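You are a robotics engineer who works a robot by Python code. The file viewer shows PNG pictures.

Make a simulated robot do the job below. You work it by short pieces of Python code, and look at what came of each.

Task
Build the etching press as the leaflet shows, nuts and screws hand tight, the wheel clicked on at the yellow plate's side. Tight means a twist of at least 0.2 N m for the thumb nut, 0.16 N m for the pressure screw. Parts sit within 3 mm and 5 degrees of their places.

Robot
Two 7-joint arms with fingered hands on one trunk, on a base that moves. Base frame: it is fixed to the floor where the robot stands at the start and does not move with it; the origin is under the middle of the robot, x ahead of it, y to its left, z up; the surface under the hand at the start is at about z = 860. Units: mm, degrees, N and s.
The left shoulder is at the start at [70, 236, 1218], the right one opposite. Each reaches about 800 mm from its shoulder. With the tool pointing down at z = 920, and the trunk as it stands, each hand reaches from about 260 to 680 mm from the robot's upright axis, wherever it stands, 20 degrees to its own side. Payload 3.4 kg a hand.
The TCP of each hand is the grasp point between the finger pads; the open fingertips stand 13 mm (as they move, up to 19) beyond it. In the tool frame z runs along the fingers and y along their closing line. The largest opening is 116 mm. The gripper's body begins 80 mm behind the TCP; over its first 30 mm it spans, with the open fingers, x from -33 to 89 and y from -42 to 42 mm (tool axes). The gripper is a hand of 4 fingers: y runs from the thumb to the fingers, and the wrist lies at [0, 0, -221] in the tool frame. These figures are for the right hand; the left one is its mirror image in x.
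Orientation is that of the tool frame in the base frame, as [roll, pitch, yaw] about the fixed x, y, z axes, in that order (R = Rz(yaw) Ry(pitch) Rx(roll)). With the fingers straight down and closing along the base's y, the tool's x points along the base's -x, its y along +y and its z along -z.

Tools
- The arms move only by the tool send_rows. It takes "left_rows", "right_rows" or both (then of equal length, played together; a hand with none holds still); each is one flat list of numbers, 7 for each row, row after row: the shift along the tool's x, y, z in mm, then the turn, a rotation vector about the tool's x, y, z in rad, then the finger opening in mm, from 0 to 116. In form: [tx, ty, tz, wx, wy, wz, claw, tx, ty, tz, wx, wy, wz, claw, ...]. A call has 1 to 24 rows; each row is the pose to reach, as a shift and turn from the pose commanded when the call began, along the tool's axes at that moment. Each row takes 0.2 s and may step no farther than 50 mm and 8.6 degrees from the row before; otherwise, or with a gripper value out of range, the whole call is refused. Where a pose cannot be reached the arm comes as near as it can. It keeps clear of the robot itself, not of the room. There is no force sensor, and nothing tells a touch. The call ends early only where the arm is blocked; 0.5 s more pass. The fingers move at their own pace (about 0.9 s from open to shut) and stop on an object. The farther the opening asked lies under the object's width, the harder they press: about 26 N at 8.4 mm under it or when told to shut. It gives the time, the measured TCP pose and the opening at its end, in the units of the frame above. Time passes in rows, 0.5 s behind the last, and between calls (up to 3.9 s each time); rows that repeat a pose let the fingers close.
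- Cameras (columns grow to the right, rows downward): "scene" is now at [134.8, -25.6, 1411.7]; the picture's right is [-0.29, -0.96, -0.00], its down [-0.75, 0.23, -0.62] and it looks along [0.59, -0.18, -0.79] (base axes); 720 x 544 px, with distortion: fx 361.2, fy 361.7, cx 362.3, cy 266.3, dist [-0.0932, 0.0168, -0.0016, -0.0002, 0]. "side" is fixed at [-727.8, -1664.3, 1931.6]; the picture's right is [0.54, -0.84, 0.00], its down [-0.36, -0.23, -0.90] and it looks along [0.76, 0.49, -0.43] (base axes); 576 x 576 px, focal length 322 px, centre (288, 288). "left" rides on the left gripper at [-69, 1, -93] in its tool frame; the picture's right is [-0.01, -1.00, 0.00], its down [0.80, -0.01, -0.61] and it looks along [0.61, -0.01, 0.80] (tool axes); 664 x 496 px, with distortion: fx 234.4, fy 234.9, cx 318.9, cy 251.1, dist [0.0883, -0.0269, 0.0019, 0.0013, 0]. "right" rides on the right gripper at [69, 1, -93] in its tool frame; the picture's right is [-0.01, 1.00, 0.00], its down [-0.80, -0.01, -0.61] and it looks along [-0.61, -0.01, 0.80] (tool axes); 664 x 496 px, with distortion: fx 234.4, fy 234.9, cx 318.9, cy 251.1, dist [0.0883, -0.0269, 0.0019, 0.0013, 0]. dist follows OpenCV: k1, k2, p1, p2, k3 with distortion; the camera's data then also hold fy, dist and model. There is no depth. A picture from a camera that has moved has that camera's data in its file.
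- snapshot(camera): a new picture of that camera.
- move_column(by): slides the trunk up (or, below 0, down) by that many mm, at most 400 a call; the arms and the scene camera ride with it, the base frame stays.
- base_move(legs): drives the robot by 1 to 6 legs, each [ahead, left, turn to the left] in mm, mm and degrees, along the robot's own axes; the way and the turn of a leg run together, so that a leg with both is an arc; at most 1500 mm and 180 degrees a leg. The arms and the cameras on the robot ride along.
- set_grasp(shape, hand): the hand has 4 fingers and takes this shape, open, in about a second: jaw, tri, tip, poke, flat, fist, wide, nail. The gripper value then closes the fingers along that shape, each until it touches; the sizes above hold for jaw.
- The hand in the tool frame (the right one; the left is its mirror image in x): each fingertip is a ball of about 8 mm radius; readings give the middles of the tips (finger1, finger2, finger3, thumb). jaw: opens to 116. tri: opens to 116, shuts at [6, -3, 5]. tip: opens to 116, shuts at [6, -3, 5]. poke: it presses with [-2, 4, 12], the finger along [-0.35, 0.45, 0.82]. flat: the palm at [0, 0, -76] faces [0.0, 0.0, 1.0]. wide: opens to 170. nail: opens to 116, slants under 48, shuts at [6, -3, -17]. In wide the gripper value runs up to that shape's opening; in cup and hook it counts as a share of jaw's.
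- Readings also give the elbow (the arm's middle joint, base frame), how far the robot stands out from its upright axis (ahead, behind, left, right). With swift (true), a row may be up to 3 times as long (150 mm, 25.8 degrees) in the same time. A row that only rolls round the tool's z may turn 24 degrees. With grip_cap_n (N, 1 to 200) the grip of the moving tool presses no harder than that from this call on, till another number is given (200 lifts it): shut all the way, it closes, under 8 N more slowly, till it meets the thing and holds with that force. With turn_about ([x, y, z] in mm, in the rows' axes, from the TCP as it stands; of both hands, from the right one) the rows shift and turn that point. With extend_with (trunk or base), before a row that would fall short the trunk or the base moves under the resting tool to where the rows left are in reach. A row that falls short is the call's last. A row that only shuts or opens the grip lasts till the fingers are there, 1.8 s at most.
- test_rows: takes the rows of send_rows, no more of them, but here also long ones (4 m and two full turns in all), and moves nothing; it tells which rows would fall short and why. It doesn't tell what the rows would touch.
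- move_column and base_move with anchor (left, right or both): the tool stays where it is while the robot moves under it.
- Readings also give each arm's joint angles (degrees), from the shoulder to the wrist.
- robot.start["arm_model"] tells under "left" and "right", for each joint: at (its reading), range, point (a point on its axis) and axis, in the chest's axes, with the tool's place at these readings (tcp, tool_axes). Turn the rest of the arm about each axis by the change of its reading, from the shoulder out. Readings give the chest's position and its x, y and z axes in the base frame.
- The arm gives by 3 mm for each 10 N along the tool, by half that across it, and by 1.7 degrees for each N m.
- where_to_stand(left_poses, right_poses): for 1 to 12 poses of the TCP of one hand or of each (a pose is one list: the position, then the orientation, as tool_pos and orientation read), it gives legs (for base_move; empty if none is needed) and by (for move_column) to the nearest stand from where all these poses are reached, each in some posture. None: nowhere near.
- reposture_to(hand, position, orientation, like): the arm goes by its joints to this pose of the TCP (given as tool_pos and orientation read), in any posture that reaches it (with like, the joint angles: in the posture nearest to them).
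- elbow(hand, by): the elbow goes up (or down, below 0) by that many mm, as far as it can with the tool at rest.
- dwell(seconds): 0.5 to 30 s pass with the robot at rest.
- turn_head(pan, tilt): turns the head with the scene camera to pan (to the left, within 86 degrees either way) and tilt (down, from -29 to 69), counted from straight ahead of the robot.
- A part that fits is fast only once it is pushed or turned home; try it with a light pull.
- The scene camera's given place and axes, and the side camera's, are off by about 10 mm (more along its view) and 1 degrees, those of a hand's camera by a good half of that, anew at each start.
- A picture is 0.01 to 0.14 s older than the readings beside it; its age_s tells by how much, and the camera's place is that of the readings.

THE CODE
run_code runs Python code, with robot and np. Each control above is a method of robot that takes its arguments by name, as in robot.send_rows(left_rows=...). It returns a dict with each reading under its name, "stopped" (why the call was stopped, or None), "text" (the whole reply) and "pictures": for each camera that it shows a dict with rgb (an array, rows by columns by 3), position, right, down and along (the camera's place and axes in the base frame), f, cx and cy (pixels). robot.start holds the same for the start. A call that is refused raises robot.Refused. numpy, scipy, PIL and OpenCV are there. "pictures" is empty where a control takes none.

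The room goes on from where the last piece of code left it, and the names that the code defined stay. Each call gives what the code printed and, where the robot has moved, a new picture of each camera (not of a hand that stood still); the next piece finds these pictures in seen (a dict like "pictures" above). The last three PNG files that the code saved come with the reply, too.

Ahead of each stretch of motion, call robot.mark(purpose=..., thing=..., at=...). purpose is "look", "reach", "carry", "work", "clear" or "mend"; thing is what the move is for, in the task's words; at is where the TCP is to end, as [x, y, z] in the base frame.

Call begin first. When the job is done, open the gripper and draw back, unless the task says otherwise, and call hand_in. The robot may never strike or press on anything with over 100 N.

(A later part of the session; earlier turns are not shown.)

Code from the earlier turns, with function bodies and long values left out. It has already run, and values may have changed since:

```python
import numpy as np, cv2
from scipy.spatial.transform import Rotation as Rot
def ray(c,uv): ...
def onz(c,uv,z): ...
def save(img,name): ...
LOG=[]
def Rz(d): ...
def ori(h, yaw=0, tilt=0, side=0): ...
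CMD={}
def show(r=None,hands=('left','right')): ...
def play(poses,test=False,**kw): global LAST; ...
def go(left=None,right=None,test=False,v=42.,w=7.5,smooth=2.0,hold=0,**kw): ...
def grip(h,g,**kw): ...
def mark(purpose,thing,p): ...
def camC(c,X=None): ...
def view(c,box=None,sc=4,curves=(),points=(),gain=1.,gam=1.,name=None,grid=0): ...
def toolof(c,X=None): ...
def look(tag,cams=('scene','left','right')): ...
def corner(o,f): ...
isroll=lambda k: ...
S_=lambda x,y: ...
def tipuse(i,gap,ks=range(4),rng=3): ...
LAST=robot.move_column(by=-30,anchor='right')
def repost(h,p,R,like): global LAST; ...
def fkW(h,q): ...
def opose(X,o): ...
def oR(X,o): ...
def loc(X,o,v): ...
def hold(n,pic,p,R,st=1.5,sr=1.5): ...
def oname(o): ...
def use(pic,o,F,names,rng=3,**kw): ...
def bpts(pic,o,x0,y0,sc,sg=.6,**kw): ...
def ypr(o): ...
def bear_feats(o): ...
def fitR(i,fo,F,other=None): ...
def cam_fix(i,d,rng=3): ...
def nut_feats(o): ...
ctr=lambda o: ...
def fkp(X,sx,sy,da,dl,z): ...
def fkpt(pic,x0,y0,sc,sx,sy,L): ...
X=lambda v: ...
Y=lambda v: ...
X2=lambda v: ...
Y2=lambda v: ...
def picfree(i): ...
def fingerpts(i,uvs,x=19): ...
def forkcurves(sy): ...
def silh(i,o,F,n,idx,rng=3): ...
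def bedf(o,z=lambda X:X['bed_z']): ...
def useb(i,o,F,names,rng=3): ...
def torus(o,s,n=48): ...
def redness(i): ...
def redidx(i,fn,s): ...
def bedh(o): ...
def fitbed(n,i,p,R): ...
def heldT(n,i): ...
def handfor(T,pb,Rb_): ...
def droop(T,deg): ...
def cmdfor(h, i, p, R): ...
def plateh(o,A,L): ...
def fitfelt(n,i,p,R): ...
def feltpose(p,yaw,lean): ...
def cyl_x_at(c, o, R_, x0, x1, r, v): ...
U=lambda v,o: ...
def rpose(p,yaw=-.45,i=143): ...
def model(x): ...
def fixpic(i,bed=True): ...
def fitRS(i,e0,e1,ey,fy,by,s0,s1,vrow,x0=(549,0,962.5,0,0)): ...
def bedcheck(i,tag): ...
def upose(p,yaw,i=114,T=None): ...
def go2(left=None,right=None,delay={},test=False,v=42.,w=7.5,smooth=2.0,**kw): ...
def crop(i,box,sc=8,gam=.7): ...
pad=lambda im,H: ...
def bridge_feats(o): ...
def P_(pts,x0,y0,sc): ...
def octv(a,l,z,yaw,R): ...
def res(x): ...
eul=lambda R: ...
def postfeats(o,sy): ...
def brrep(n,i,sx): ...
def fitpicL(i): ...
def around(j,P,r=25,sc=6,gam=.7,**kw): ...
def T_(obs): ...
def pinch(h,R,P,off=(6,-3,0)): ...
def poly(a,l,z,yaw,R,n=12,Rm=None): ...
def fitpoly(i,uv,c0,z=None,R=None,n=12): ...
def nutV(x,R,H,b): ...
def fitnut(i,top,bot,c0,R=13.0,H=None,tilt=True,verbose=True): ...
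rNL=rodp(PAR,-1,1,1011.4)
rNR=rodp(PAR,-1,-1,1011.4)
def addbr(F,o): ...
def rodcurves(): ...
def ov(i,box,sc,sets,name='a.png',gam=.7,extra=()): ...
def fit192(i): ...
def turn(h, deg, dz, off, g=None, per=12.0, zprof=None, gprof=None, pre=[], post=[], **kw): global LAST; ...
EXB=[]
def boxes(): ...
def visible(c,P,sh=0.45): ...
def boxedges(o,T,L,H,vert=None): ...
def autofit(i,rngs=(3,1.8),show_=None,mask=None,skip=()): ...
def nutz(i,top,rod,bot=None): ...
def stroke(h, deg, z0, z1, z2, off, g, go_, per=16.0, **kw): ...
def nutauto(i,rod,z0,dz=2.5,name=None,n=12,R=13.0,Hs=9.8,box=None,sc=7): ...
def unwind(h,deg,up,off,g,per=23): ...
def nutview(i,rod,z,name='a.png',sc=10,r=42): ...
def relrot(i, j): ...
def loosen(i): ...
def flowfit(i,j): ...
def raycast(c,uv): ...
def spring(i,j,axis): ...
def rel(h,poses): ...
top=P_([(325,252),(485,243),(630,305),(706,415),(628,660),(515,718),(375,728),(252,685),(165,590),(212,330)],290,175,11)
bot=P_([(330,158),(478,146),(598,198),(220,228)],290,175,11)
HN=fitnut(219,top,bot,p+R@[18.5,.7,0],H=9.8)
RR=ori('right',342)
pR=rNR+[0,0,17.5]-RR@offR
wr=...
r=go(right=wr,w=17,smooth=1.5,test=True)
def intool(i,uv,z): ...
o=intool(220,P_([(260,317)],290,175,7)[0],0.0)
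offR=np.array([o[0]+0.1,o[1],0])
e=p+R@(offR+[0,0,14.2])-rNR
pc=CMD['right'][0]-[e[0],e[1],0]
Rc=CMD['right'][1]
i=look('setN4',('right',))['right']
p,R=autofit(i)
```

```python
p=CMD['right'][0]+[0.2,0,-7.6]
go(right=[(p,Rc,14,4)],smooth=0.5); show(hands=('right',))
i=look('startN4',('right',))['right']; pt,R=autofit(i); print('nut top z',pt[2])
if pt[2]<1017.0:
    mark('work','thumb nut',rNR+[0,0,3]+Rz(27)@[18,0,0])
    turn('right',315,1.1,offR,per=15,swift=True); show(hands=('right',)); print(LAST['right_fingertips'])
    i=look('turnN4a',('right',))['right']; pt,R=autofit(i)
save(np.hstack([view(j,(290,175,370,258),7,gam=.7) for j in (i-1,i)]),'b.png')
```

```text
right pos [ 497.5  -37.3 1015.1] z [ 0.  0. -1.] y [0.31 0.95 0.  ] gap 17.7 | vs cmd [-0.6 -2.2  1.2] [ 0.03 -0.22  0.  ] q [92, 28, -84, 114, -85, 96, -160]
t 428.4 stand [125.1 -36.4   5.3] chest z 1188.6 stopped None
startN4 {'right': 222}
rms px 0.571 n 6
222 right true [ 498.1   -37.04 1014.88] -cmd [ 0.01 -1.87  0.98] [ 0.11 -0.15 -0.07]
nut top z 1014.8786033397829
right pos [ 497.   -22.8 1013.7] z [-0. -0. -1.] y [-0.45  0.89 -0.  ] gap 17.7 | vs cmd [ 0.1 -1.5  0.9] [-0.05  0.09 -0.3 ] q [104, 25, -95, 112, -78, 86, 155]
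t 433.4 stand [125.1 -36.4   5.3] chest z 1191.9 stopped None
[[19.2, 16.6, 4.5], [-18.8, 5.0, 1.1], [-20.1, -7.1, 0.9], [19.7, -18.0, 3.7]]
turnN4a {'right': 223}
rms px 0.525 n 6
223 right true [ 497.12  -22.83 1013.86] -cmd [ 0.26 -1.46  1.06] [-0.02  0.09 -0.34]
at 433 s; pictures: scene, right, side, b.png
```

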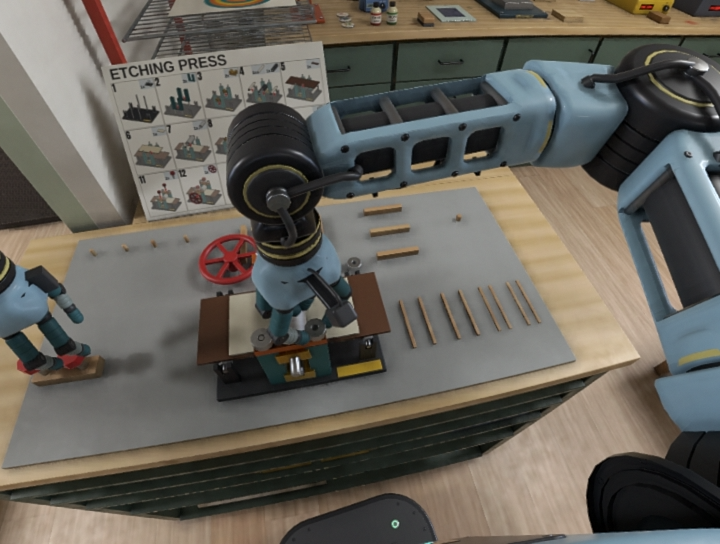

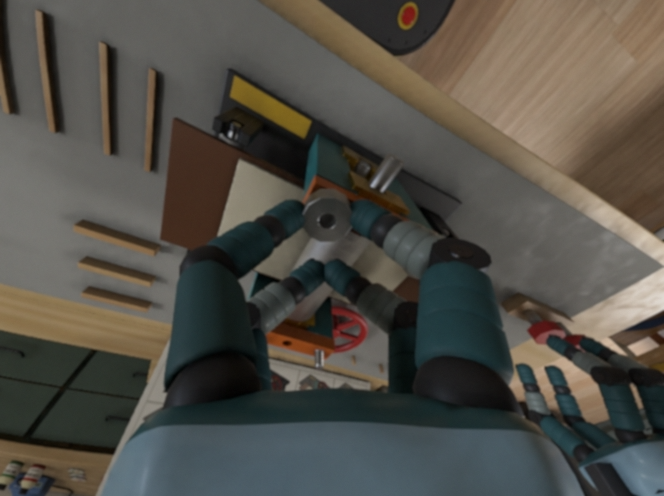

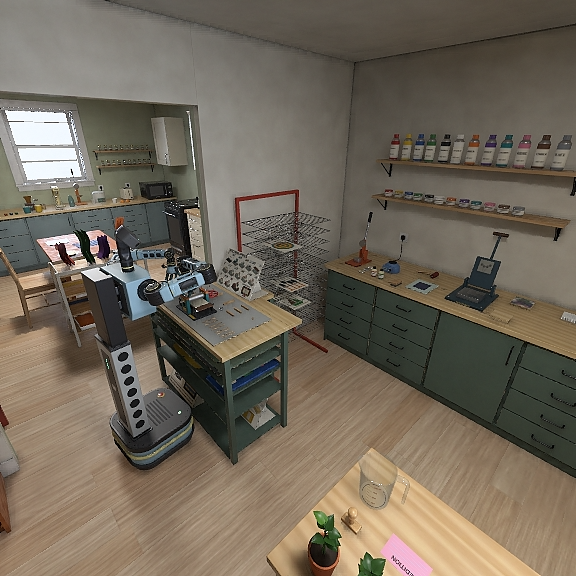

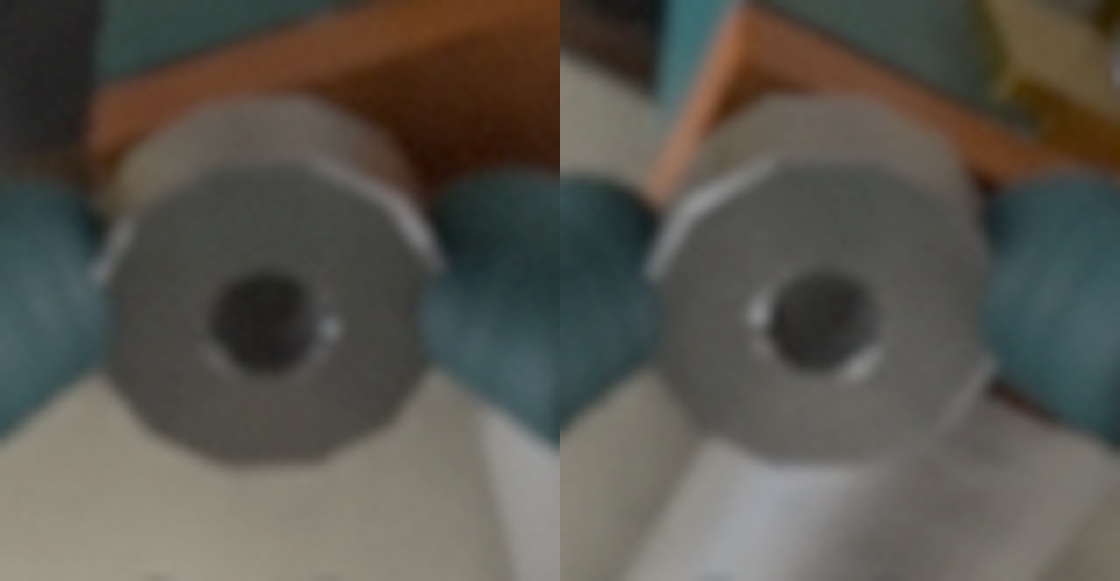

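```python
def orb(h,axis,off,seq,test=False):
    poses=[]
    for yaw,z,g in seq:
        R=ori(h,yaw); poses.append((np.array([axis[0],axis[1],z])-R@np.array([off[0],off[1],0]),R,g))
    return play({h:poses},test=test,**({} if test else dict(swift=True)))
def ramp(n):
    w=np.ones(n); w[0]=w[-1]=.5; return np.cumsum(w)/w.sum()
def yawof(h): 
    R=CMD[h][1]@ori(h,0).T; return np.degrees(np.arctan2(R[1,0],R[0,0]))
def back(h,axis,off,y0,y1,z1,g,lift=0,ua=0.,ub=.6,per=23):
    # open, wind back from y0 to y1; raised by lift from the start (ua=0) or around ua..ub of the way
    p,R,_=CMD[h]; z0=p[2]; n=int(np.ceil((y1-y0)/per))+1; poses=[(p,R,g)]
    if lift and ua<=0: poses.append((p+[0,0,lift],R,g))
    for u in ramp(n):
        up=lift*min(1 if ua<=0 else np.clip((u-ua+.25)/.25,0,1),np.clip((ub+.3-u)/.3,0,1)) if u<1 else 0
        R=ori(h,y0+(y1-y0)*u); poses.append((np.array([axis[0],axis[1],z0+(z1-z0)*min(1,3*u)+up])-R@np.array([off[0],off[1],0]),R,g))
    return play({h:poses},swift=True)
def fwd(h,axis,off,y0,y1,dz,g,per=16,close=True):
    p,R,_=CMD[h]; z0=p[2]; n=int(np.ceil((y0-y1)/per))+1; poses=[(p,R,g)] if close else []
    for u in ramp(n):
        R=ori(h,y0+(y1-y0)*u); poses.append((np.array([axis[0],axis[1],z0-dz*u])-R@np.array([off[0],off[1],0]),R,g))
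    return play({h:poses},swift=True)
offR=np.array([18.9,0,0]); ax=rNR[:2]-np.array([0.1,-1.5]); print(yawof('right'),CMD['right'][0])
mark('work','thumb nut',rNR+[0,0,1]+Rz(27)@[19,0,0])
back('right',ax,offR,27,342,1012.3,35,lift=15,ub=.55); show(hands=('right',))
i=look('backN4',('right',))['right']; pt,R=autofit(i); print('rod in tool',(R.T@(rNR-pt)).round(2))
view(i,(250,150,410,300),5,name='a.png',gam=.7);
```

```text
27.000000000000007 [ 496.85  -21.37 1012.8 ]
right pos [ 498.3  -37.8 1012.5] z [ 0. -0. -1.] y [ 0.31  0.95 -0.  ] gap 35.4 | vs cmd [-0.4 -2.1  0.2] [-0.22 -0.03  0.1 ] q [90, 28, -82, 114, -88, 97, -160]
t 438.1 stand [125.1 -36.4   5.3] chest z 1194.4 stopped None
backN4 {'right': 224}
rms px 0.568 n 6
224 right true [ 498.54  -37.54 1012.73] -cmd [-0.25 -1.87  0.43] [-0.11 -0.13 -0.08]
rod in tool [18.69  0.44  1.28]
a.png pic 224 x0,y0,sc 250 150 5
at 438 s; pictures: scene, right, side, a.png
```

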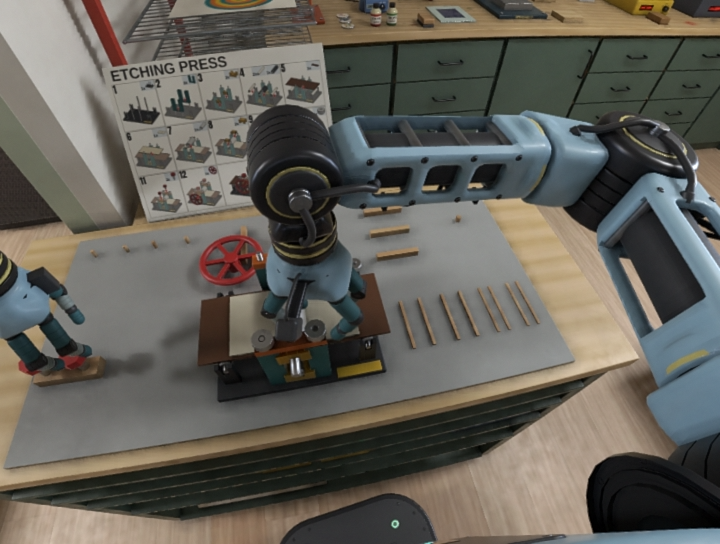

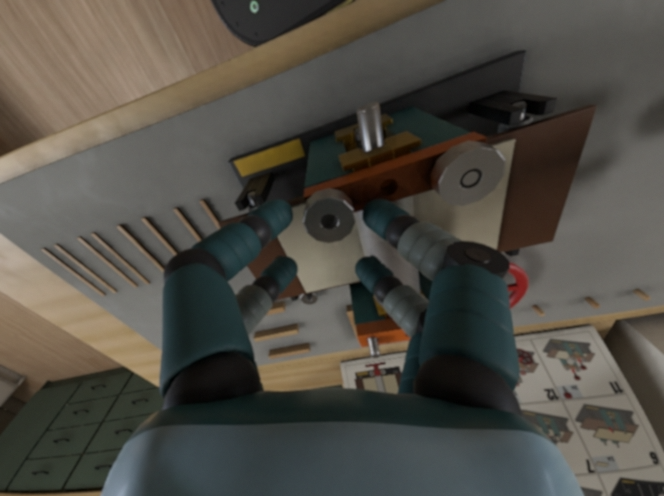

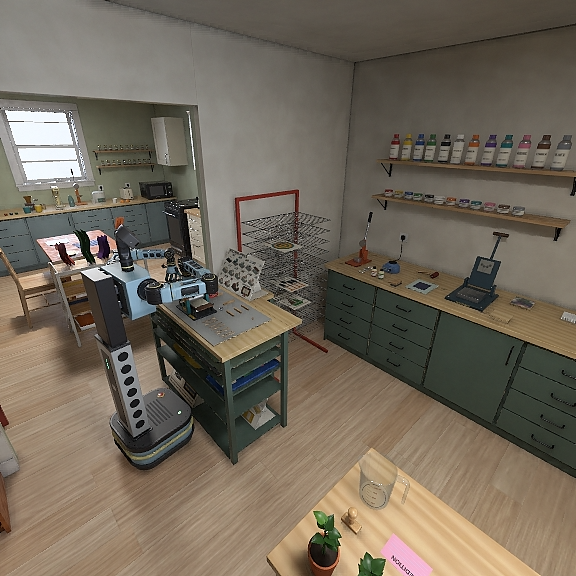

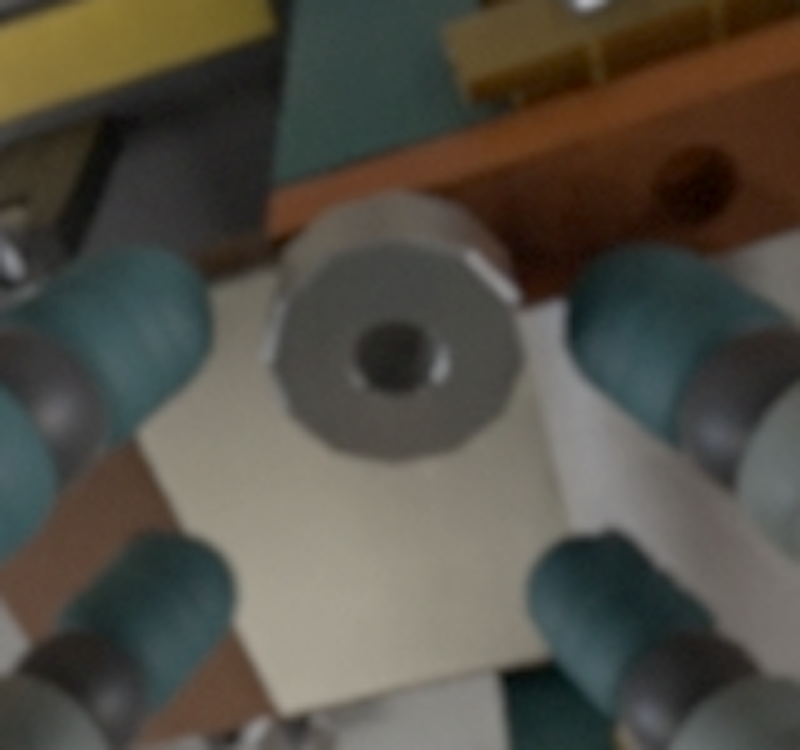

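```python
def zax(i,uv,rod):
    c=camC(LOG[i]); d=np.array(ray(c,np.array(uv)))[0]; o=np.array(c['position']); t=(rod[:2]-o[:2])@d[:2]/(d[:2]@d[:2]); P=o+t*d; return P[2].round(2),np.linalg.norm(P[:2]-rod[:2]).round(2)
print(zax(224,P_([(396,358)],250,150,5)[0],rNR))
ax=rNR[:2]-np.array([0.0,-1.7])
fwd('right',ax,offR,342,27,1.0,14); show(hands=('right',))
back('right',ax,offR,27,342,1011.4,35,lift=15,ub=.55)
fwd('right',ax,offR,342,27,0.7,14); show(hands=('right',)); print(LAST['right_fingertips'])
i=look('turnN4c',('right',))['right']; pt,R=autofit(i); print('rod in tool',(R.T@(rNR-pt)).round(2))
view(i,(290,175,370,258),11,name='a.png',gam=.7);
```

```text
(np.float64(1015.23), np.float64(0.33))
right pos [ 496.9  -21.6 1011.6] z [-0.01 -0.   -1.  ] y [-0.46  0.89  0.  ] gap 19.1 | vs cmd [-0.9 -0.6  0.3] [-0.05  0.31  0.1 ] q [98, 25, -90, 112, -82, 91, 156]
t 443.7 stand [125.  -36.4   5.3] chest z 1193.5 stopped None
right pos [ 496.   -22.3 1012.1] z [ 0. -0. -1.] y [-0.45  0.89 -0.  ] gap 16.4 | vs cmd [-1.7 -1.2  1.4] [-0.22 -0.    0.  ] q [93, 25, -86, 112, -86, 94, 156]
t 454.0 stand [125.1 -36.4   5.3] chest z 1194.2 stopped None
[[19.4, 15.9, 5.3], [-18.7, 6.6, 1.1], [-19.2, -7.3, 0.7], [18.2, -18.0, 4.8]]
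turnN4c {'right': 225}
rms px 0.499 n 6
225 right true [ 497.47  -22.54 1011.41] -cmd [-0.27 -1.5   0.71] [-0.19  0.05  0.05]
rod in tool [18.75 -0.29  0.06]
a.png pic 225 x0,y0,sc 290 175 11
at 454 s; pictures: scene, right, side, a.png
```

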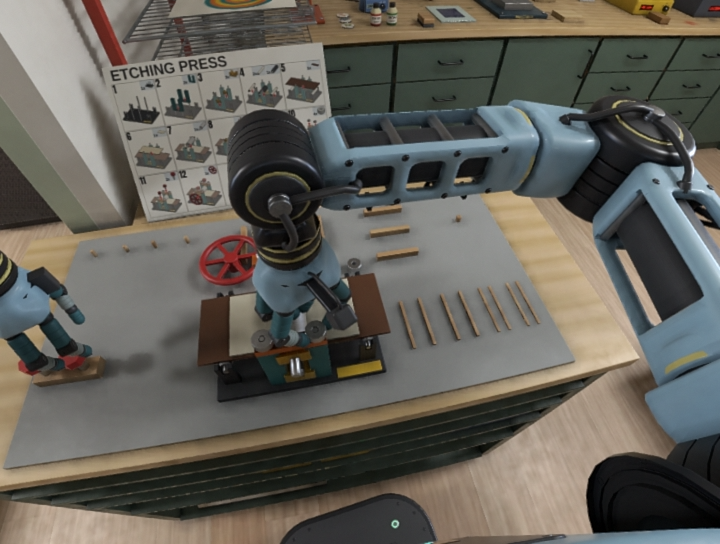

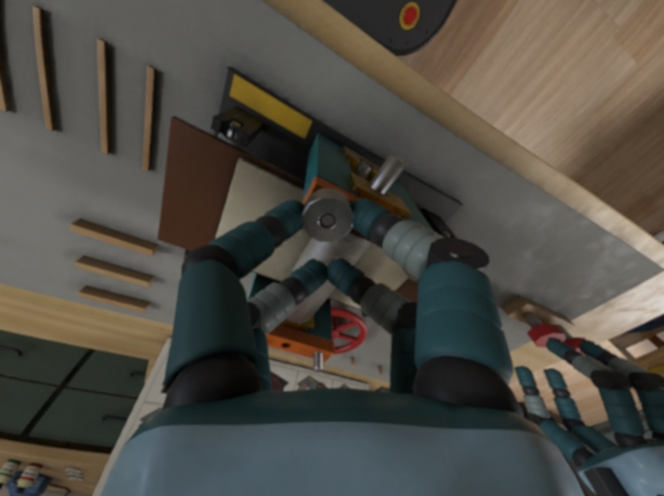

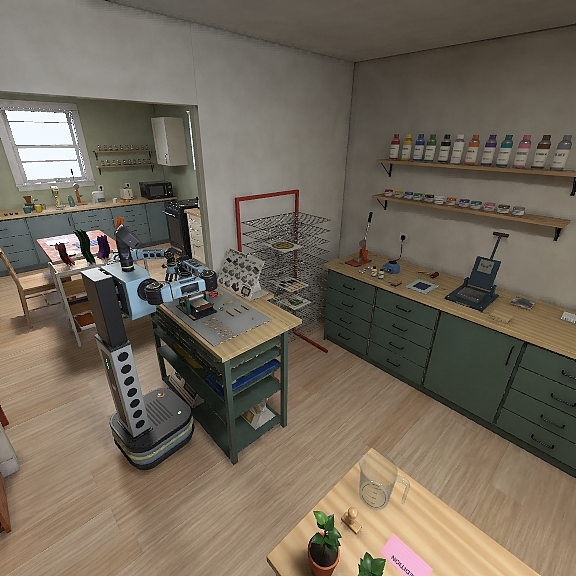

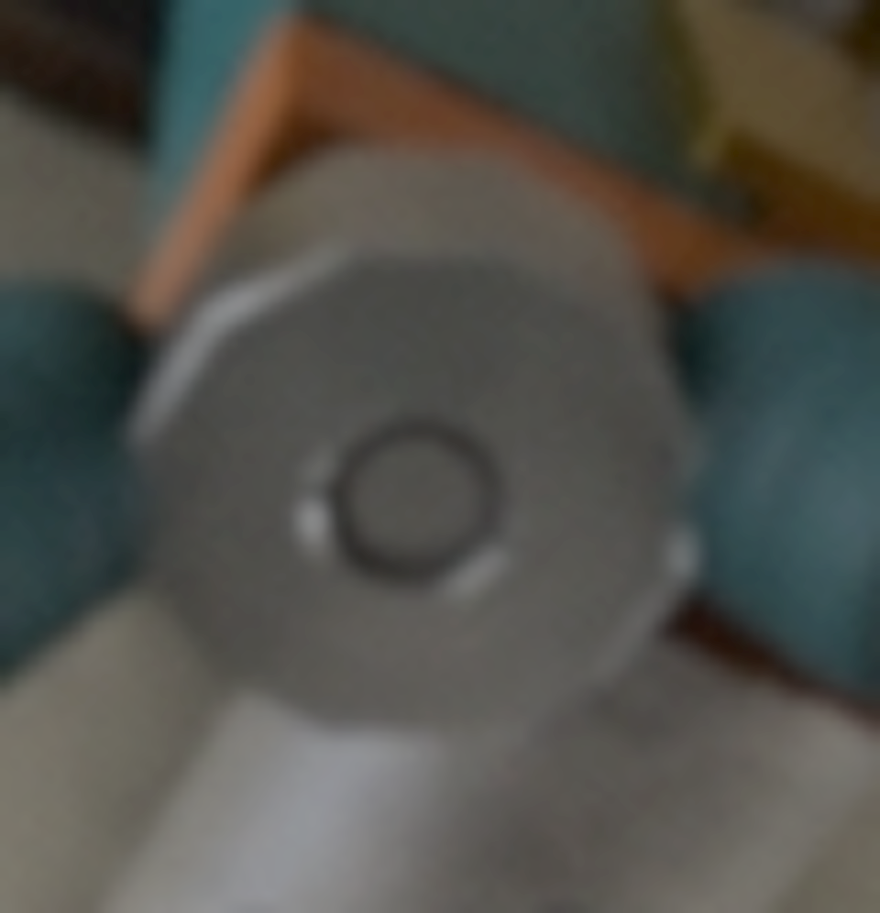

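```python
back('right',ax,offR,27,342,1010.6,35,lift=16,ub=.55)
mark('work','thumb nut',rNR+Rz(87)@[19,0,0])
fwd('right',ax,offR,342,87,0.4,0); show(hands=('right',)); print(LAST['right_fingertips'])
i=look('tightN4',('right',))['right']; pt,R=autofit(i); print('rod in tool',(R.T@(rNR-pt)).round(2))
view(i,(290,175,370,258),11,name='a.png',gam=.7);
```

```text
right pos [ 482.3  -13.2 1009.8] z [-0.  0. -1.] y [-1.    0.05  0.  ] gap 16.4 | vs cmd [ 0.4 -2.5 -0.4] [0.01 0.2  0.3 ] q [89, 22, -82, 113, -88, 97, 99]
t 463.5 stand [125.1 -36.4   5.3] chest z 1193.9 stopped None
[[19.4, 17.2, 4.1], [-19.0, 6.0, 2.1], [-19.3, -3.9, 2.4], [16.4, -17.2, 2.7]]
tightN4 {'right': 226}
rms px 0.805 n 6
226 right true [ 482.05  -12.85 1009.92] -cmd [ 0.15 -2.1  -0.28] [0.02 0.31 0.21]
rod in tool [18.51  0.24 -1.48]
a.png pic 226 x0,y0,sc 290 175 11
at 464 s; pictures: scene, right, side, a.png
```

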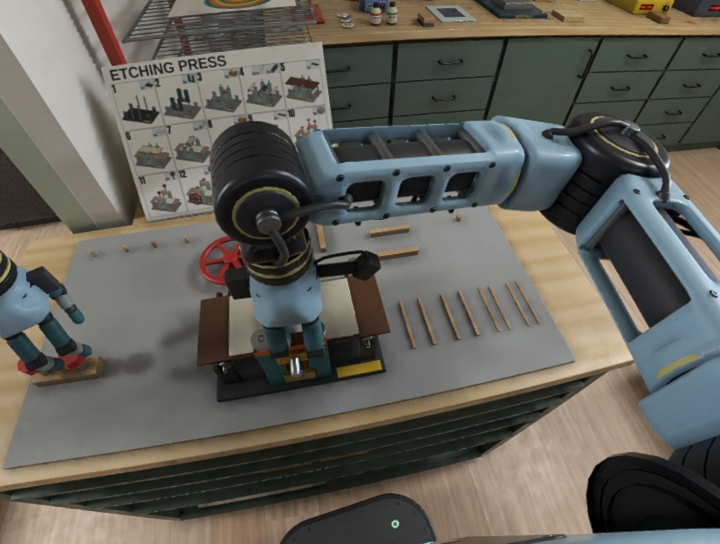

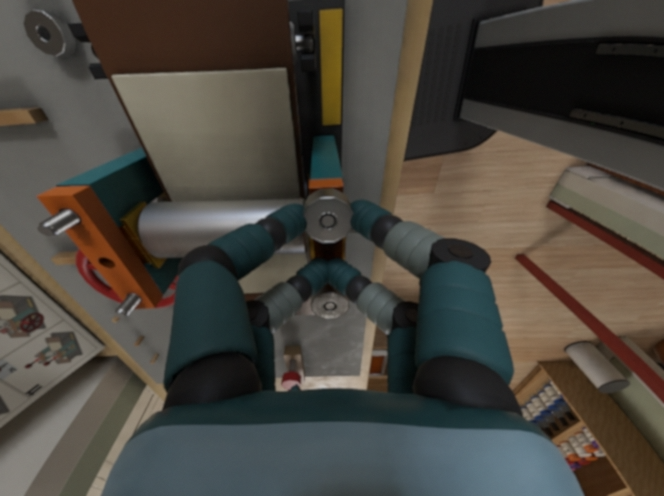

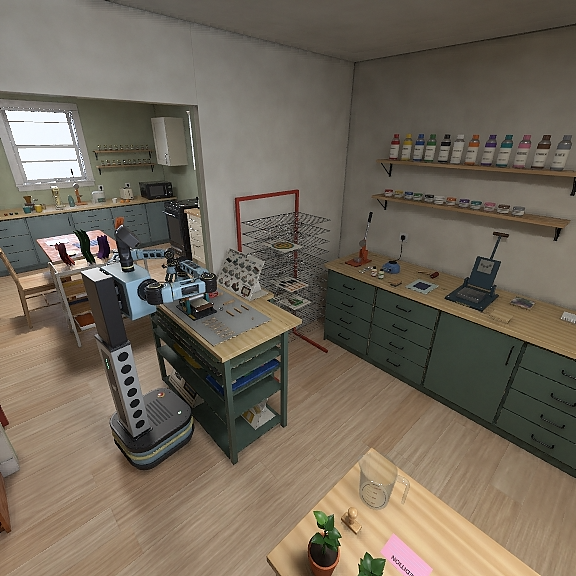

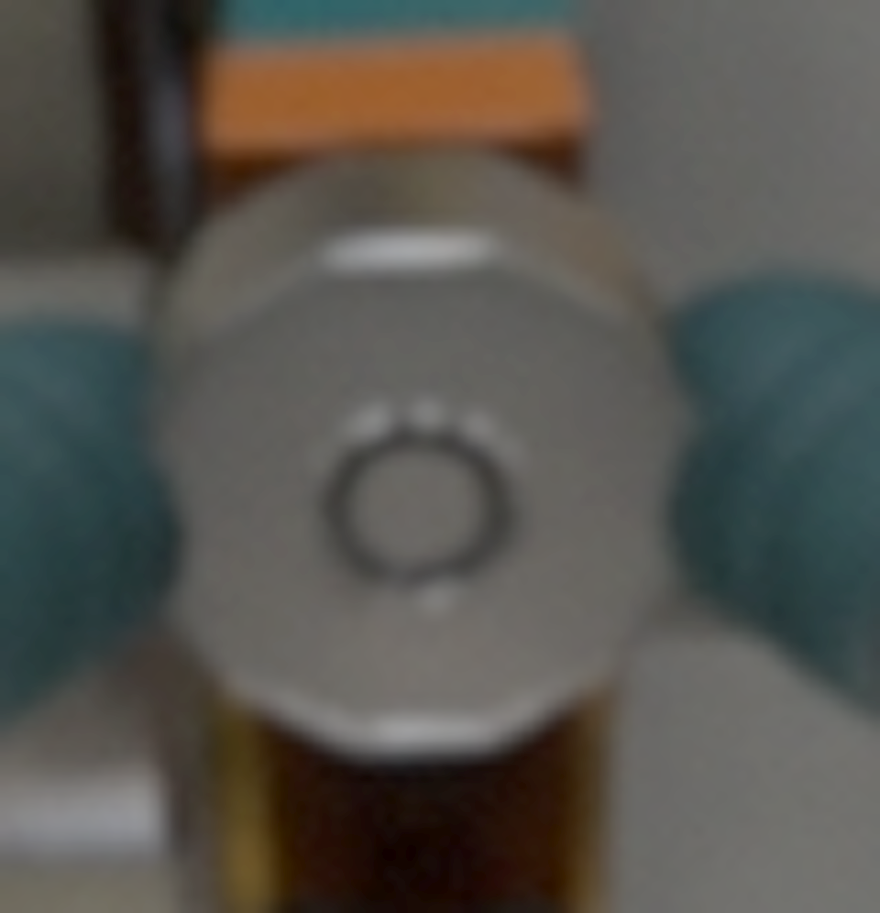

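```python
mark('clear','thumb nut',CMD['right'][0]+[0,0,30])
grip('right',35); show(hands=('right',))
j=look('openN4',('right',))['right']; autofit(j)
spring(226,j,rNR)
save(np.hstack([view(k,(240,160,420,310),4,gam=.7) for k in (226,j)]),'a.png')
```

```text
right pos [ 481.4  -10.6 1010.1] z [-0.01 -0.01 -1.  ] y [-1.    0.05  0.01] gap 34.9 | vs cmd [-0.5  0.2 -0.1] [-0.28  0.32 -0.  ] q [89, 22, -82, 113, -88, 97, 100]
t 464.8 stand [125.  -36.4   5.3] chest z 1193.4 stopped None
openN4 {'right': 227}
rms px 0.828 n 6
227 right true [ 481.69  -11.85 1010.41] -cmd [-0.21 -1.1   0.21] [-0.12  0.31 -0.11]
spring back [-0.41  0.88  0.74 -0.03 -0.03 -0.33] sd [0.04 0.03 0.04 0.01 0.01 0.01] n 98 | F [ 2.8 -5.8 -2.5] Mz at TCP 0.193, twist about the axis 0.135
at 465 s; pictures: scene, right, side, a.png
```

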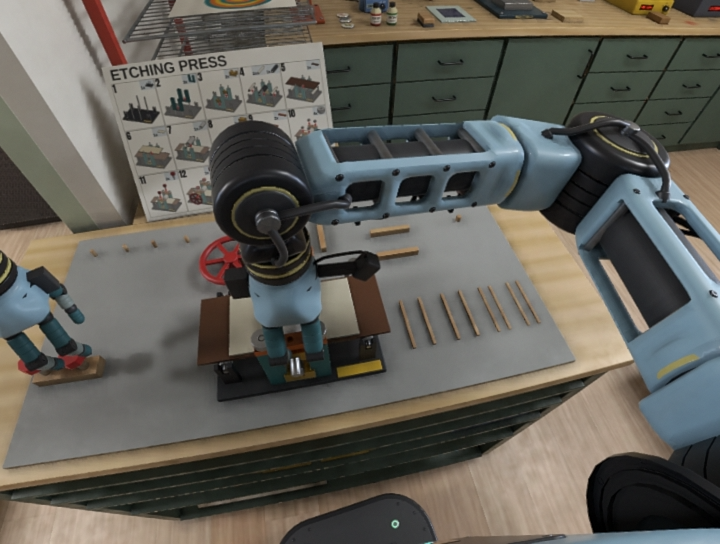

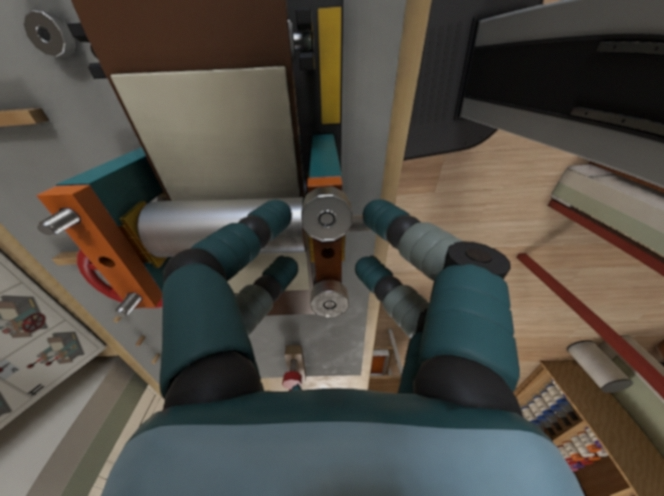

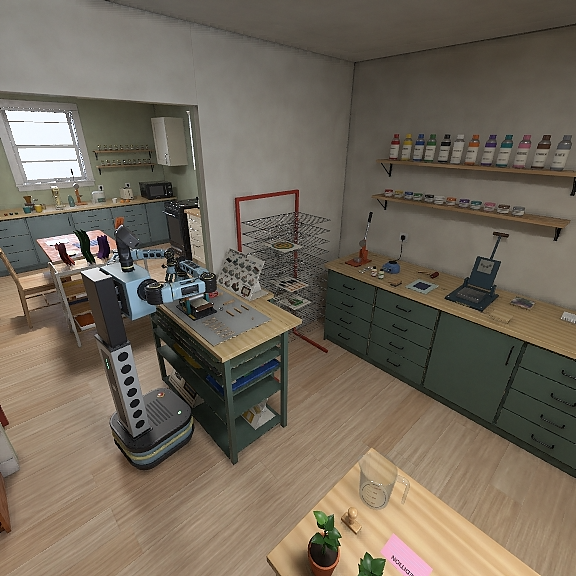

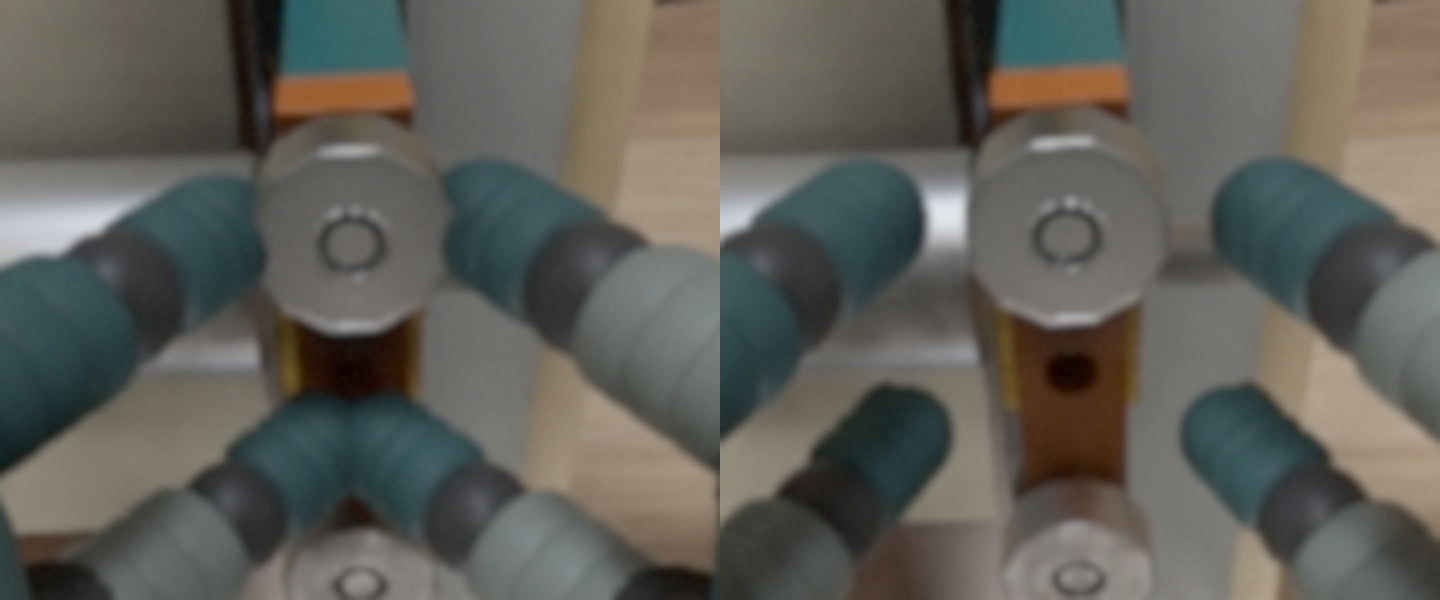

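```python
mark('work','thumb nut',rNR+Rz(45)@[19,0,0])
ax=rNR[:2]-np.array([-0.2,-1.2])
p,R,_=CMD['right']
seq=[(87,1010.2,0),(87,1010.2,0),(73,1010.2,0),(55,1010.2,0),(45,1010.2,0)]
play({'right':[(p,R,0)]}); orb('right',ax,offR,seq[2:]); show(hands=('right',)); print(LAST['right_fingertips'])
i=look('tightN4b',('right',))['right']; pt,R=autofit(i); print('rod in tool',(R.T@(rNR-pt)).round(2))
view(i,(290,175,370,258),11,name='a.png',gam=.7);
```

```text
right pos [ 493.5  -17.7 1009.8] z [-0.  0. -1.] y [-0.71  0.7   0.  ] gap 15.5 | vs cmd [-0.9 -1.  -0.4] [0.  0.  0.2] q [90, 24, -82, 112, -88, 97, 139]
t 467.5 stand [125.  -36.4   5.3] chest z 1193.4 stopped None
[[18.8, 17.8, 3.4], [-18.8, 7.3, 3.7], [-18.7, -4.4, 3.4], [17.9, -17.0, 3.8]]
tightN4b {'right': 228}
rms px 0.554 n 6
228 right true [ 494.29  -18.14 1010.64] -cmd [-0.18 -1.38  0.44] [-0.05 -0.01  0.2 ]
rod in tool [18.79  0.2  -0.75]
a.png pic 228 x0,y0,sc 290 175 11
at 468 s; pictures: scene, right, side, a.png
```

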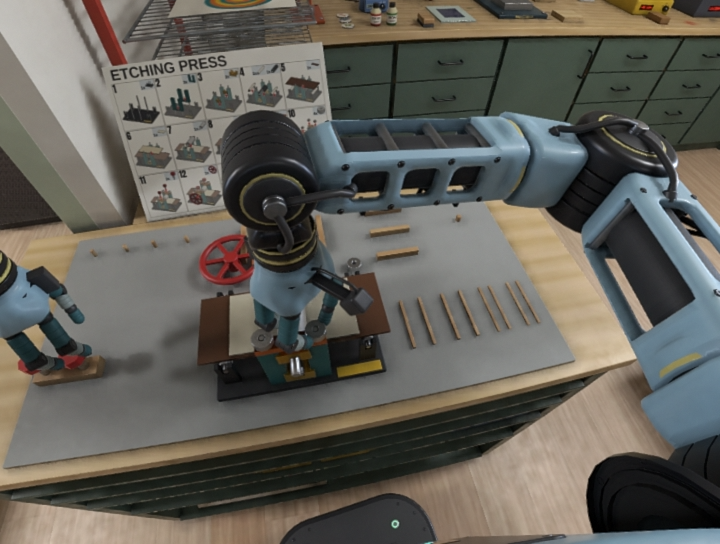

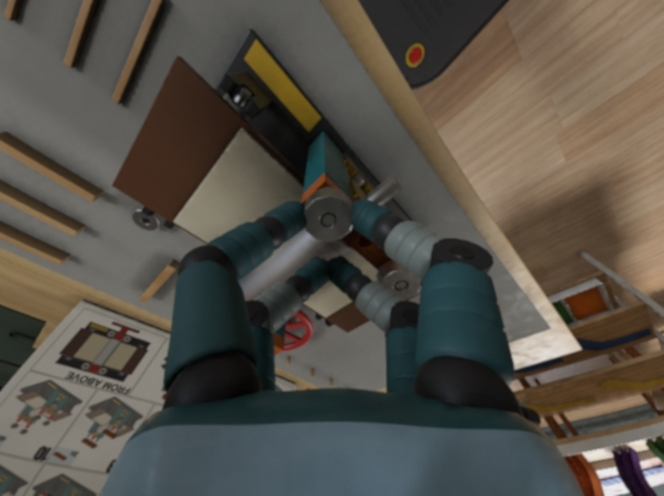

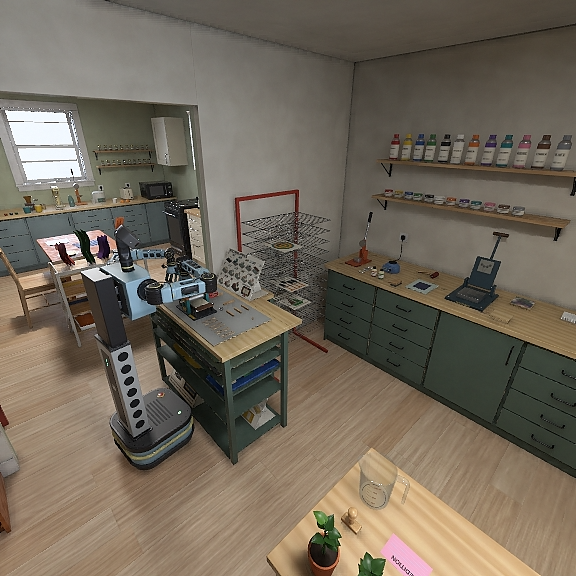

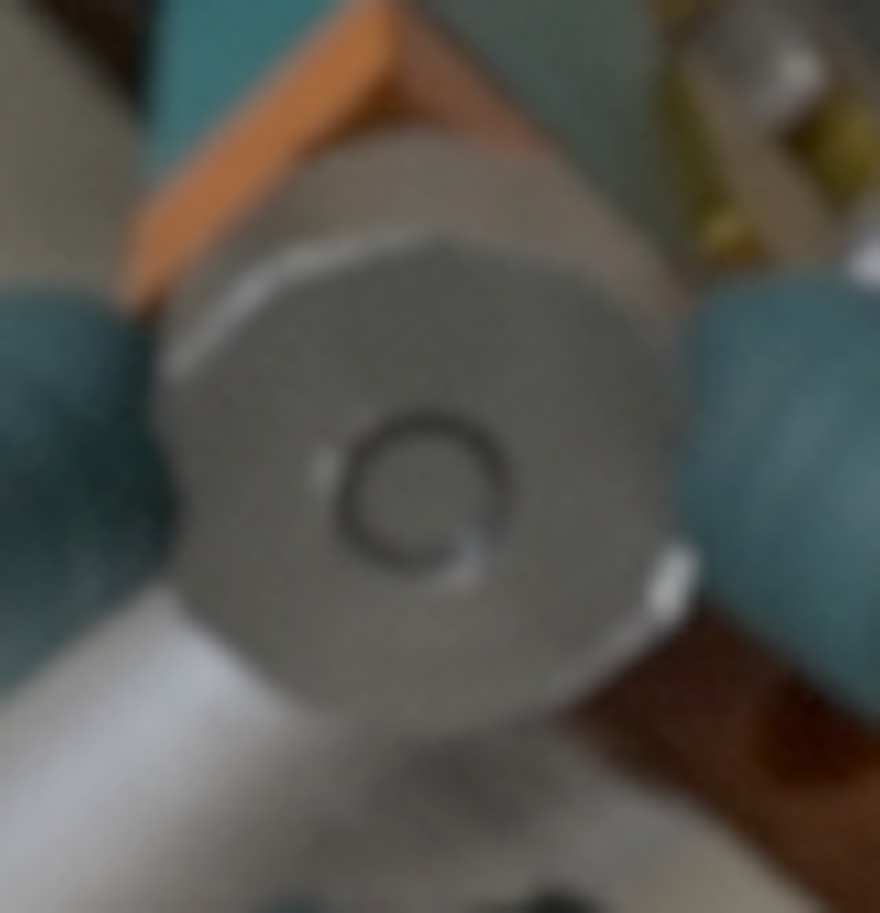

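```python
orb('right',ax,offR,[(23,1010.2,0)]); show(hands=('right',)); print(LAST['right_fingertips'])
i=look('tightN4c',('right',))['right']; pt,R=autofit(i)
mark('clear','thumb nut',CMD['right'][0]+[0,0,30])
grip('right',35); show(hands=('right',))
j=look('openN4c',('right',))['right']; autofit(j)
spring(i,j,rNR)
save(np.hstack([view(k,(240,160,420,310),4,gam=.7) for k in (i,j)]),'a.png')
```

```text
right pos [ 500.4  -22.2 1011.2] z [-0.  0. -1.] y [-0.39  0.92  0.  ] gap 15.4 | vs cmd [1.9 0.5 1. ] [0.  0.  0.1] q [90, 25, -82, 112, -88, 97, 160]
t 468.4 stand [125.2 -36.4   5.3] chest z 1193.1 stopped None
[[19.3, 17.5, 4.5], [-19.5, 5.7, 4.3], [-19.3, -3.8, 1.8], [17.4, -16.8, 3.5]]
tightN4c {'right': 229}
rms px 0.606 n 6
229 right true [ 500.99  -22.47 1010.83] -cmd [2.49 0.27 0.63] [0.05 0.03 0.09]
right pos [ 498.   -23.6 1010.5] z [-0.  0. -1.] y [-0.39  0.92  0.  ] gap 34.8 | vs cmd [-0.5 -0.9  0.3] [0.  0.  0.1] q [90, 25, -83, 112, -88, 97, 160]
t 469.8 stand [125.  -36.4   5.3] chest z 1194.6 stopped None
openN4c {'right': 230}
rms px 0.524 n 6
230 right true [ 498.5   -24.51 1010.65] -cmd [-0.01 -1.77  0.45] [0.01 0.03 0.05]
spring back [-2.5  -1.69  0.44 -0.14  0.07 -0.12] sd [0.03 0.04 0.06 0.01 0.01 0.  ] n 106 | F [16.6 11.3 -1.5] Mz at TCP 0.071, twist about the axis 0.150
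at 470 s; pictures: scene, right, side, a.png
```

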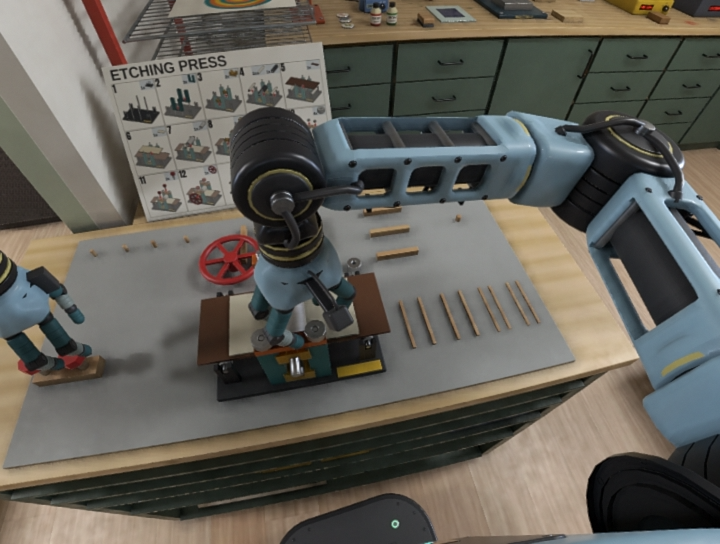

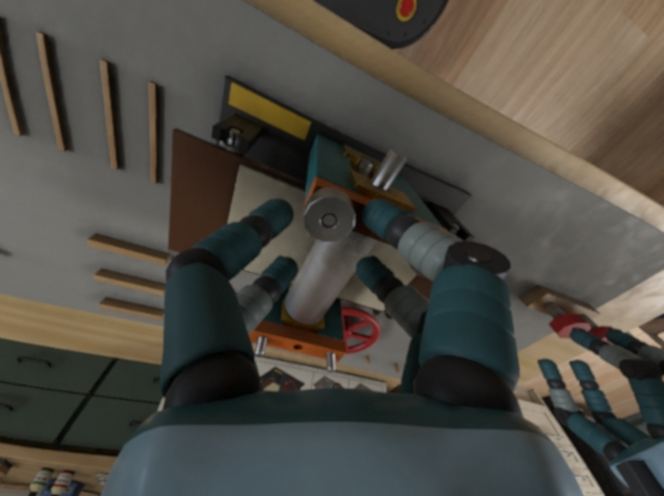

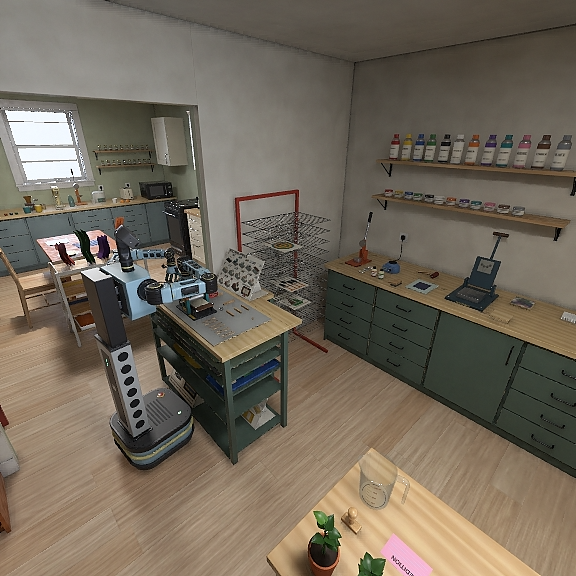

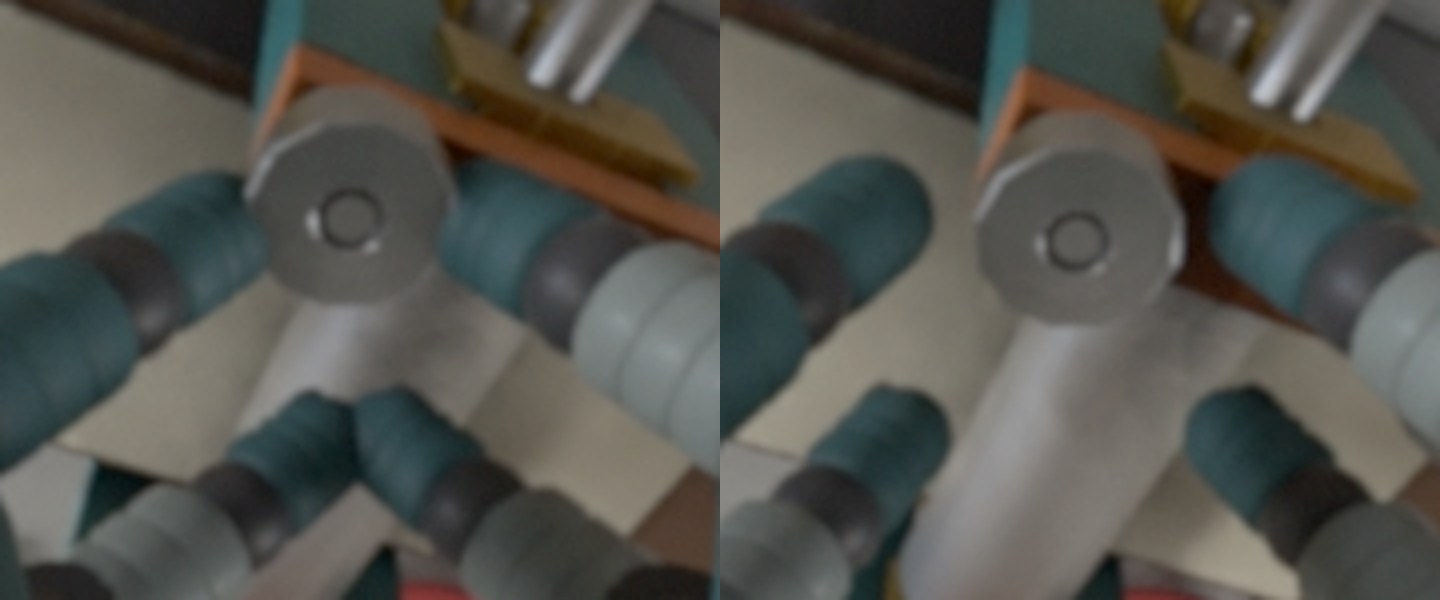

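```python
ax=rNR[:2]-np.array([-0.1,-1.45])
mark('work','thumb nut',rNR+Rz(80)@[19,0,0])
p,R,_=CMD['right']
play({'right':[(p+[0,0,15],R,35)]+[(np.r_[ax,z]-ori('right',y)@offR,ori('right',y),35) for y,z in ((40,1025),(62,1025),(84,1025),(99,1022),(102,1010.3))]},swift=True)
i0=look('pre',('right',))['right']; loosen(i0); pb,Rb=autofit(i0)
def err(i,h):
    p,R=toolof(LOG[i]); pc,Rc=LOG[i]['cmd'][h][:2]; return np.r_[p-pc,Rot.from_matrix(R@Rc.T).as_rotvec(degrees=True)[2]]
def twist(i,e0,h,axis):
    e=err(i,h)-e0; F=e[:2]*10/1.5; r=(np.array(axis)-toolof(LOG[i])[0])[:2]/1000; M=e[3]/1.7
    return M-(r[0]*F[1]-r[1]*F[0]),M,F.round(1)
e0=err(i0,'right')
grip('right',0)
for y in (96,90,84,78,72):
    orb('right',ax,offR,[(y,1010.3,0)])
    i=look('sweep',('right',))['right']; loosen(i); autofit(i)
    tq=twist(i,e0,'right',rNR); print('yaw',y,'twist',tq,LAST['right_fingertips'][0],LAST['right_fingertips'][3],LAST['right_finger_gap'])
    if min(tq[0],tq[1])>0.26: break
save(np.hstack([view(k,(280,175,380,265),3,gam=.7) for k in range(i0,i+1)]),'a.png')
```

```text
pre {'right': 231}
rms px 0.788 n 6
231 right true [ 476.69  -13.81 1011.27] -cmd [-0.39 -2.42  0.97] [0.42 0.44 0.24]
sweep {'right': 232}
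rms px 0.75 n 6
232 right true [ 478.74  -13.17 1010.47] -cmd [-0.29 -2.09  0.17] [0.37 0.55 0.53]
yaw 96 twist (np.float64(0.15346582502384692), np.float64(0.1699769863454724), array([0.6, 2.2])) [18.7, 16.0, 4.4] [18.8, -16.4, 2.7] 18.4
sweep {'right': 233}
rms px 0.799 n 6
233 right true [ 480.7   -13.13 1010.42] -cmd [-0.31 -2.15  0.12] [0.17 0.07 0.61]
yaw 90 twist (np.float64(0.20592941480594568), np.float64(0.21538348233302101), array([0.5, 1.8])) [18.7, 16.0, 4.4] [18.2, -16.9, 2.7] 18.3
sweep {'right': 234}
rms px 0.765 n 6
234 right true [ 483.    -12.81 1010.4 ] -cmd [ 0.02 -1.74  0.1 ] [0.04 0.3  0.62]
yaw 84 twist (np.float64(0.18299052834879043), np.float64(0.223361877929035), array([2.7, 4.6])) [18.7, 16.0, 4.4] [18.2, -16.9, 2.7] 18.1
sweep {'right': 235}
rms px 0.757 n 6
235 right true [ 485.04  -13.21 1010.64] -cmd [ 0.1  -1.83  0.34] [0.12 0.39 0.42]
yaw 78 twist (np.float64(0.062360538579283115), np.float64(0.10504800329538184), array([3.3, 4. ])) [18.7, 16.0, 4.4] [18.2, -16.9, 2.7] 18.1
sweep {'right': 236}
rms px 0.763 n 6
236 right true [ 486.54  -13.81 1010.81] -cmd [-0.31 -1.91  0.51] [0.04 0.41 0.93]
yaw 72 twist (np.float64(0.4148243640668779), np.float64(0.40516776297511636), array([0.5, 3.4])) [19.4, 17.1, 4.6] [18.2, -16.9, 2.7] 18.1
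at 477 s; pictures: scene, right, side, a.png
```

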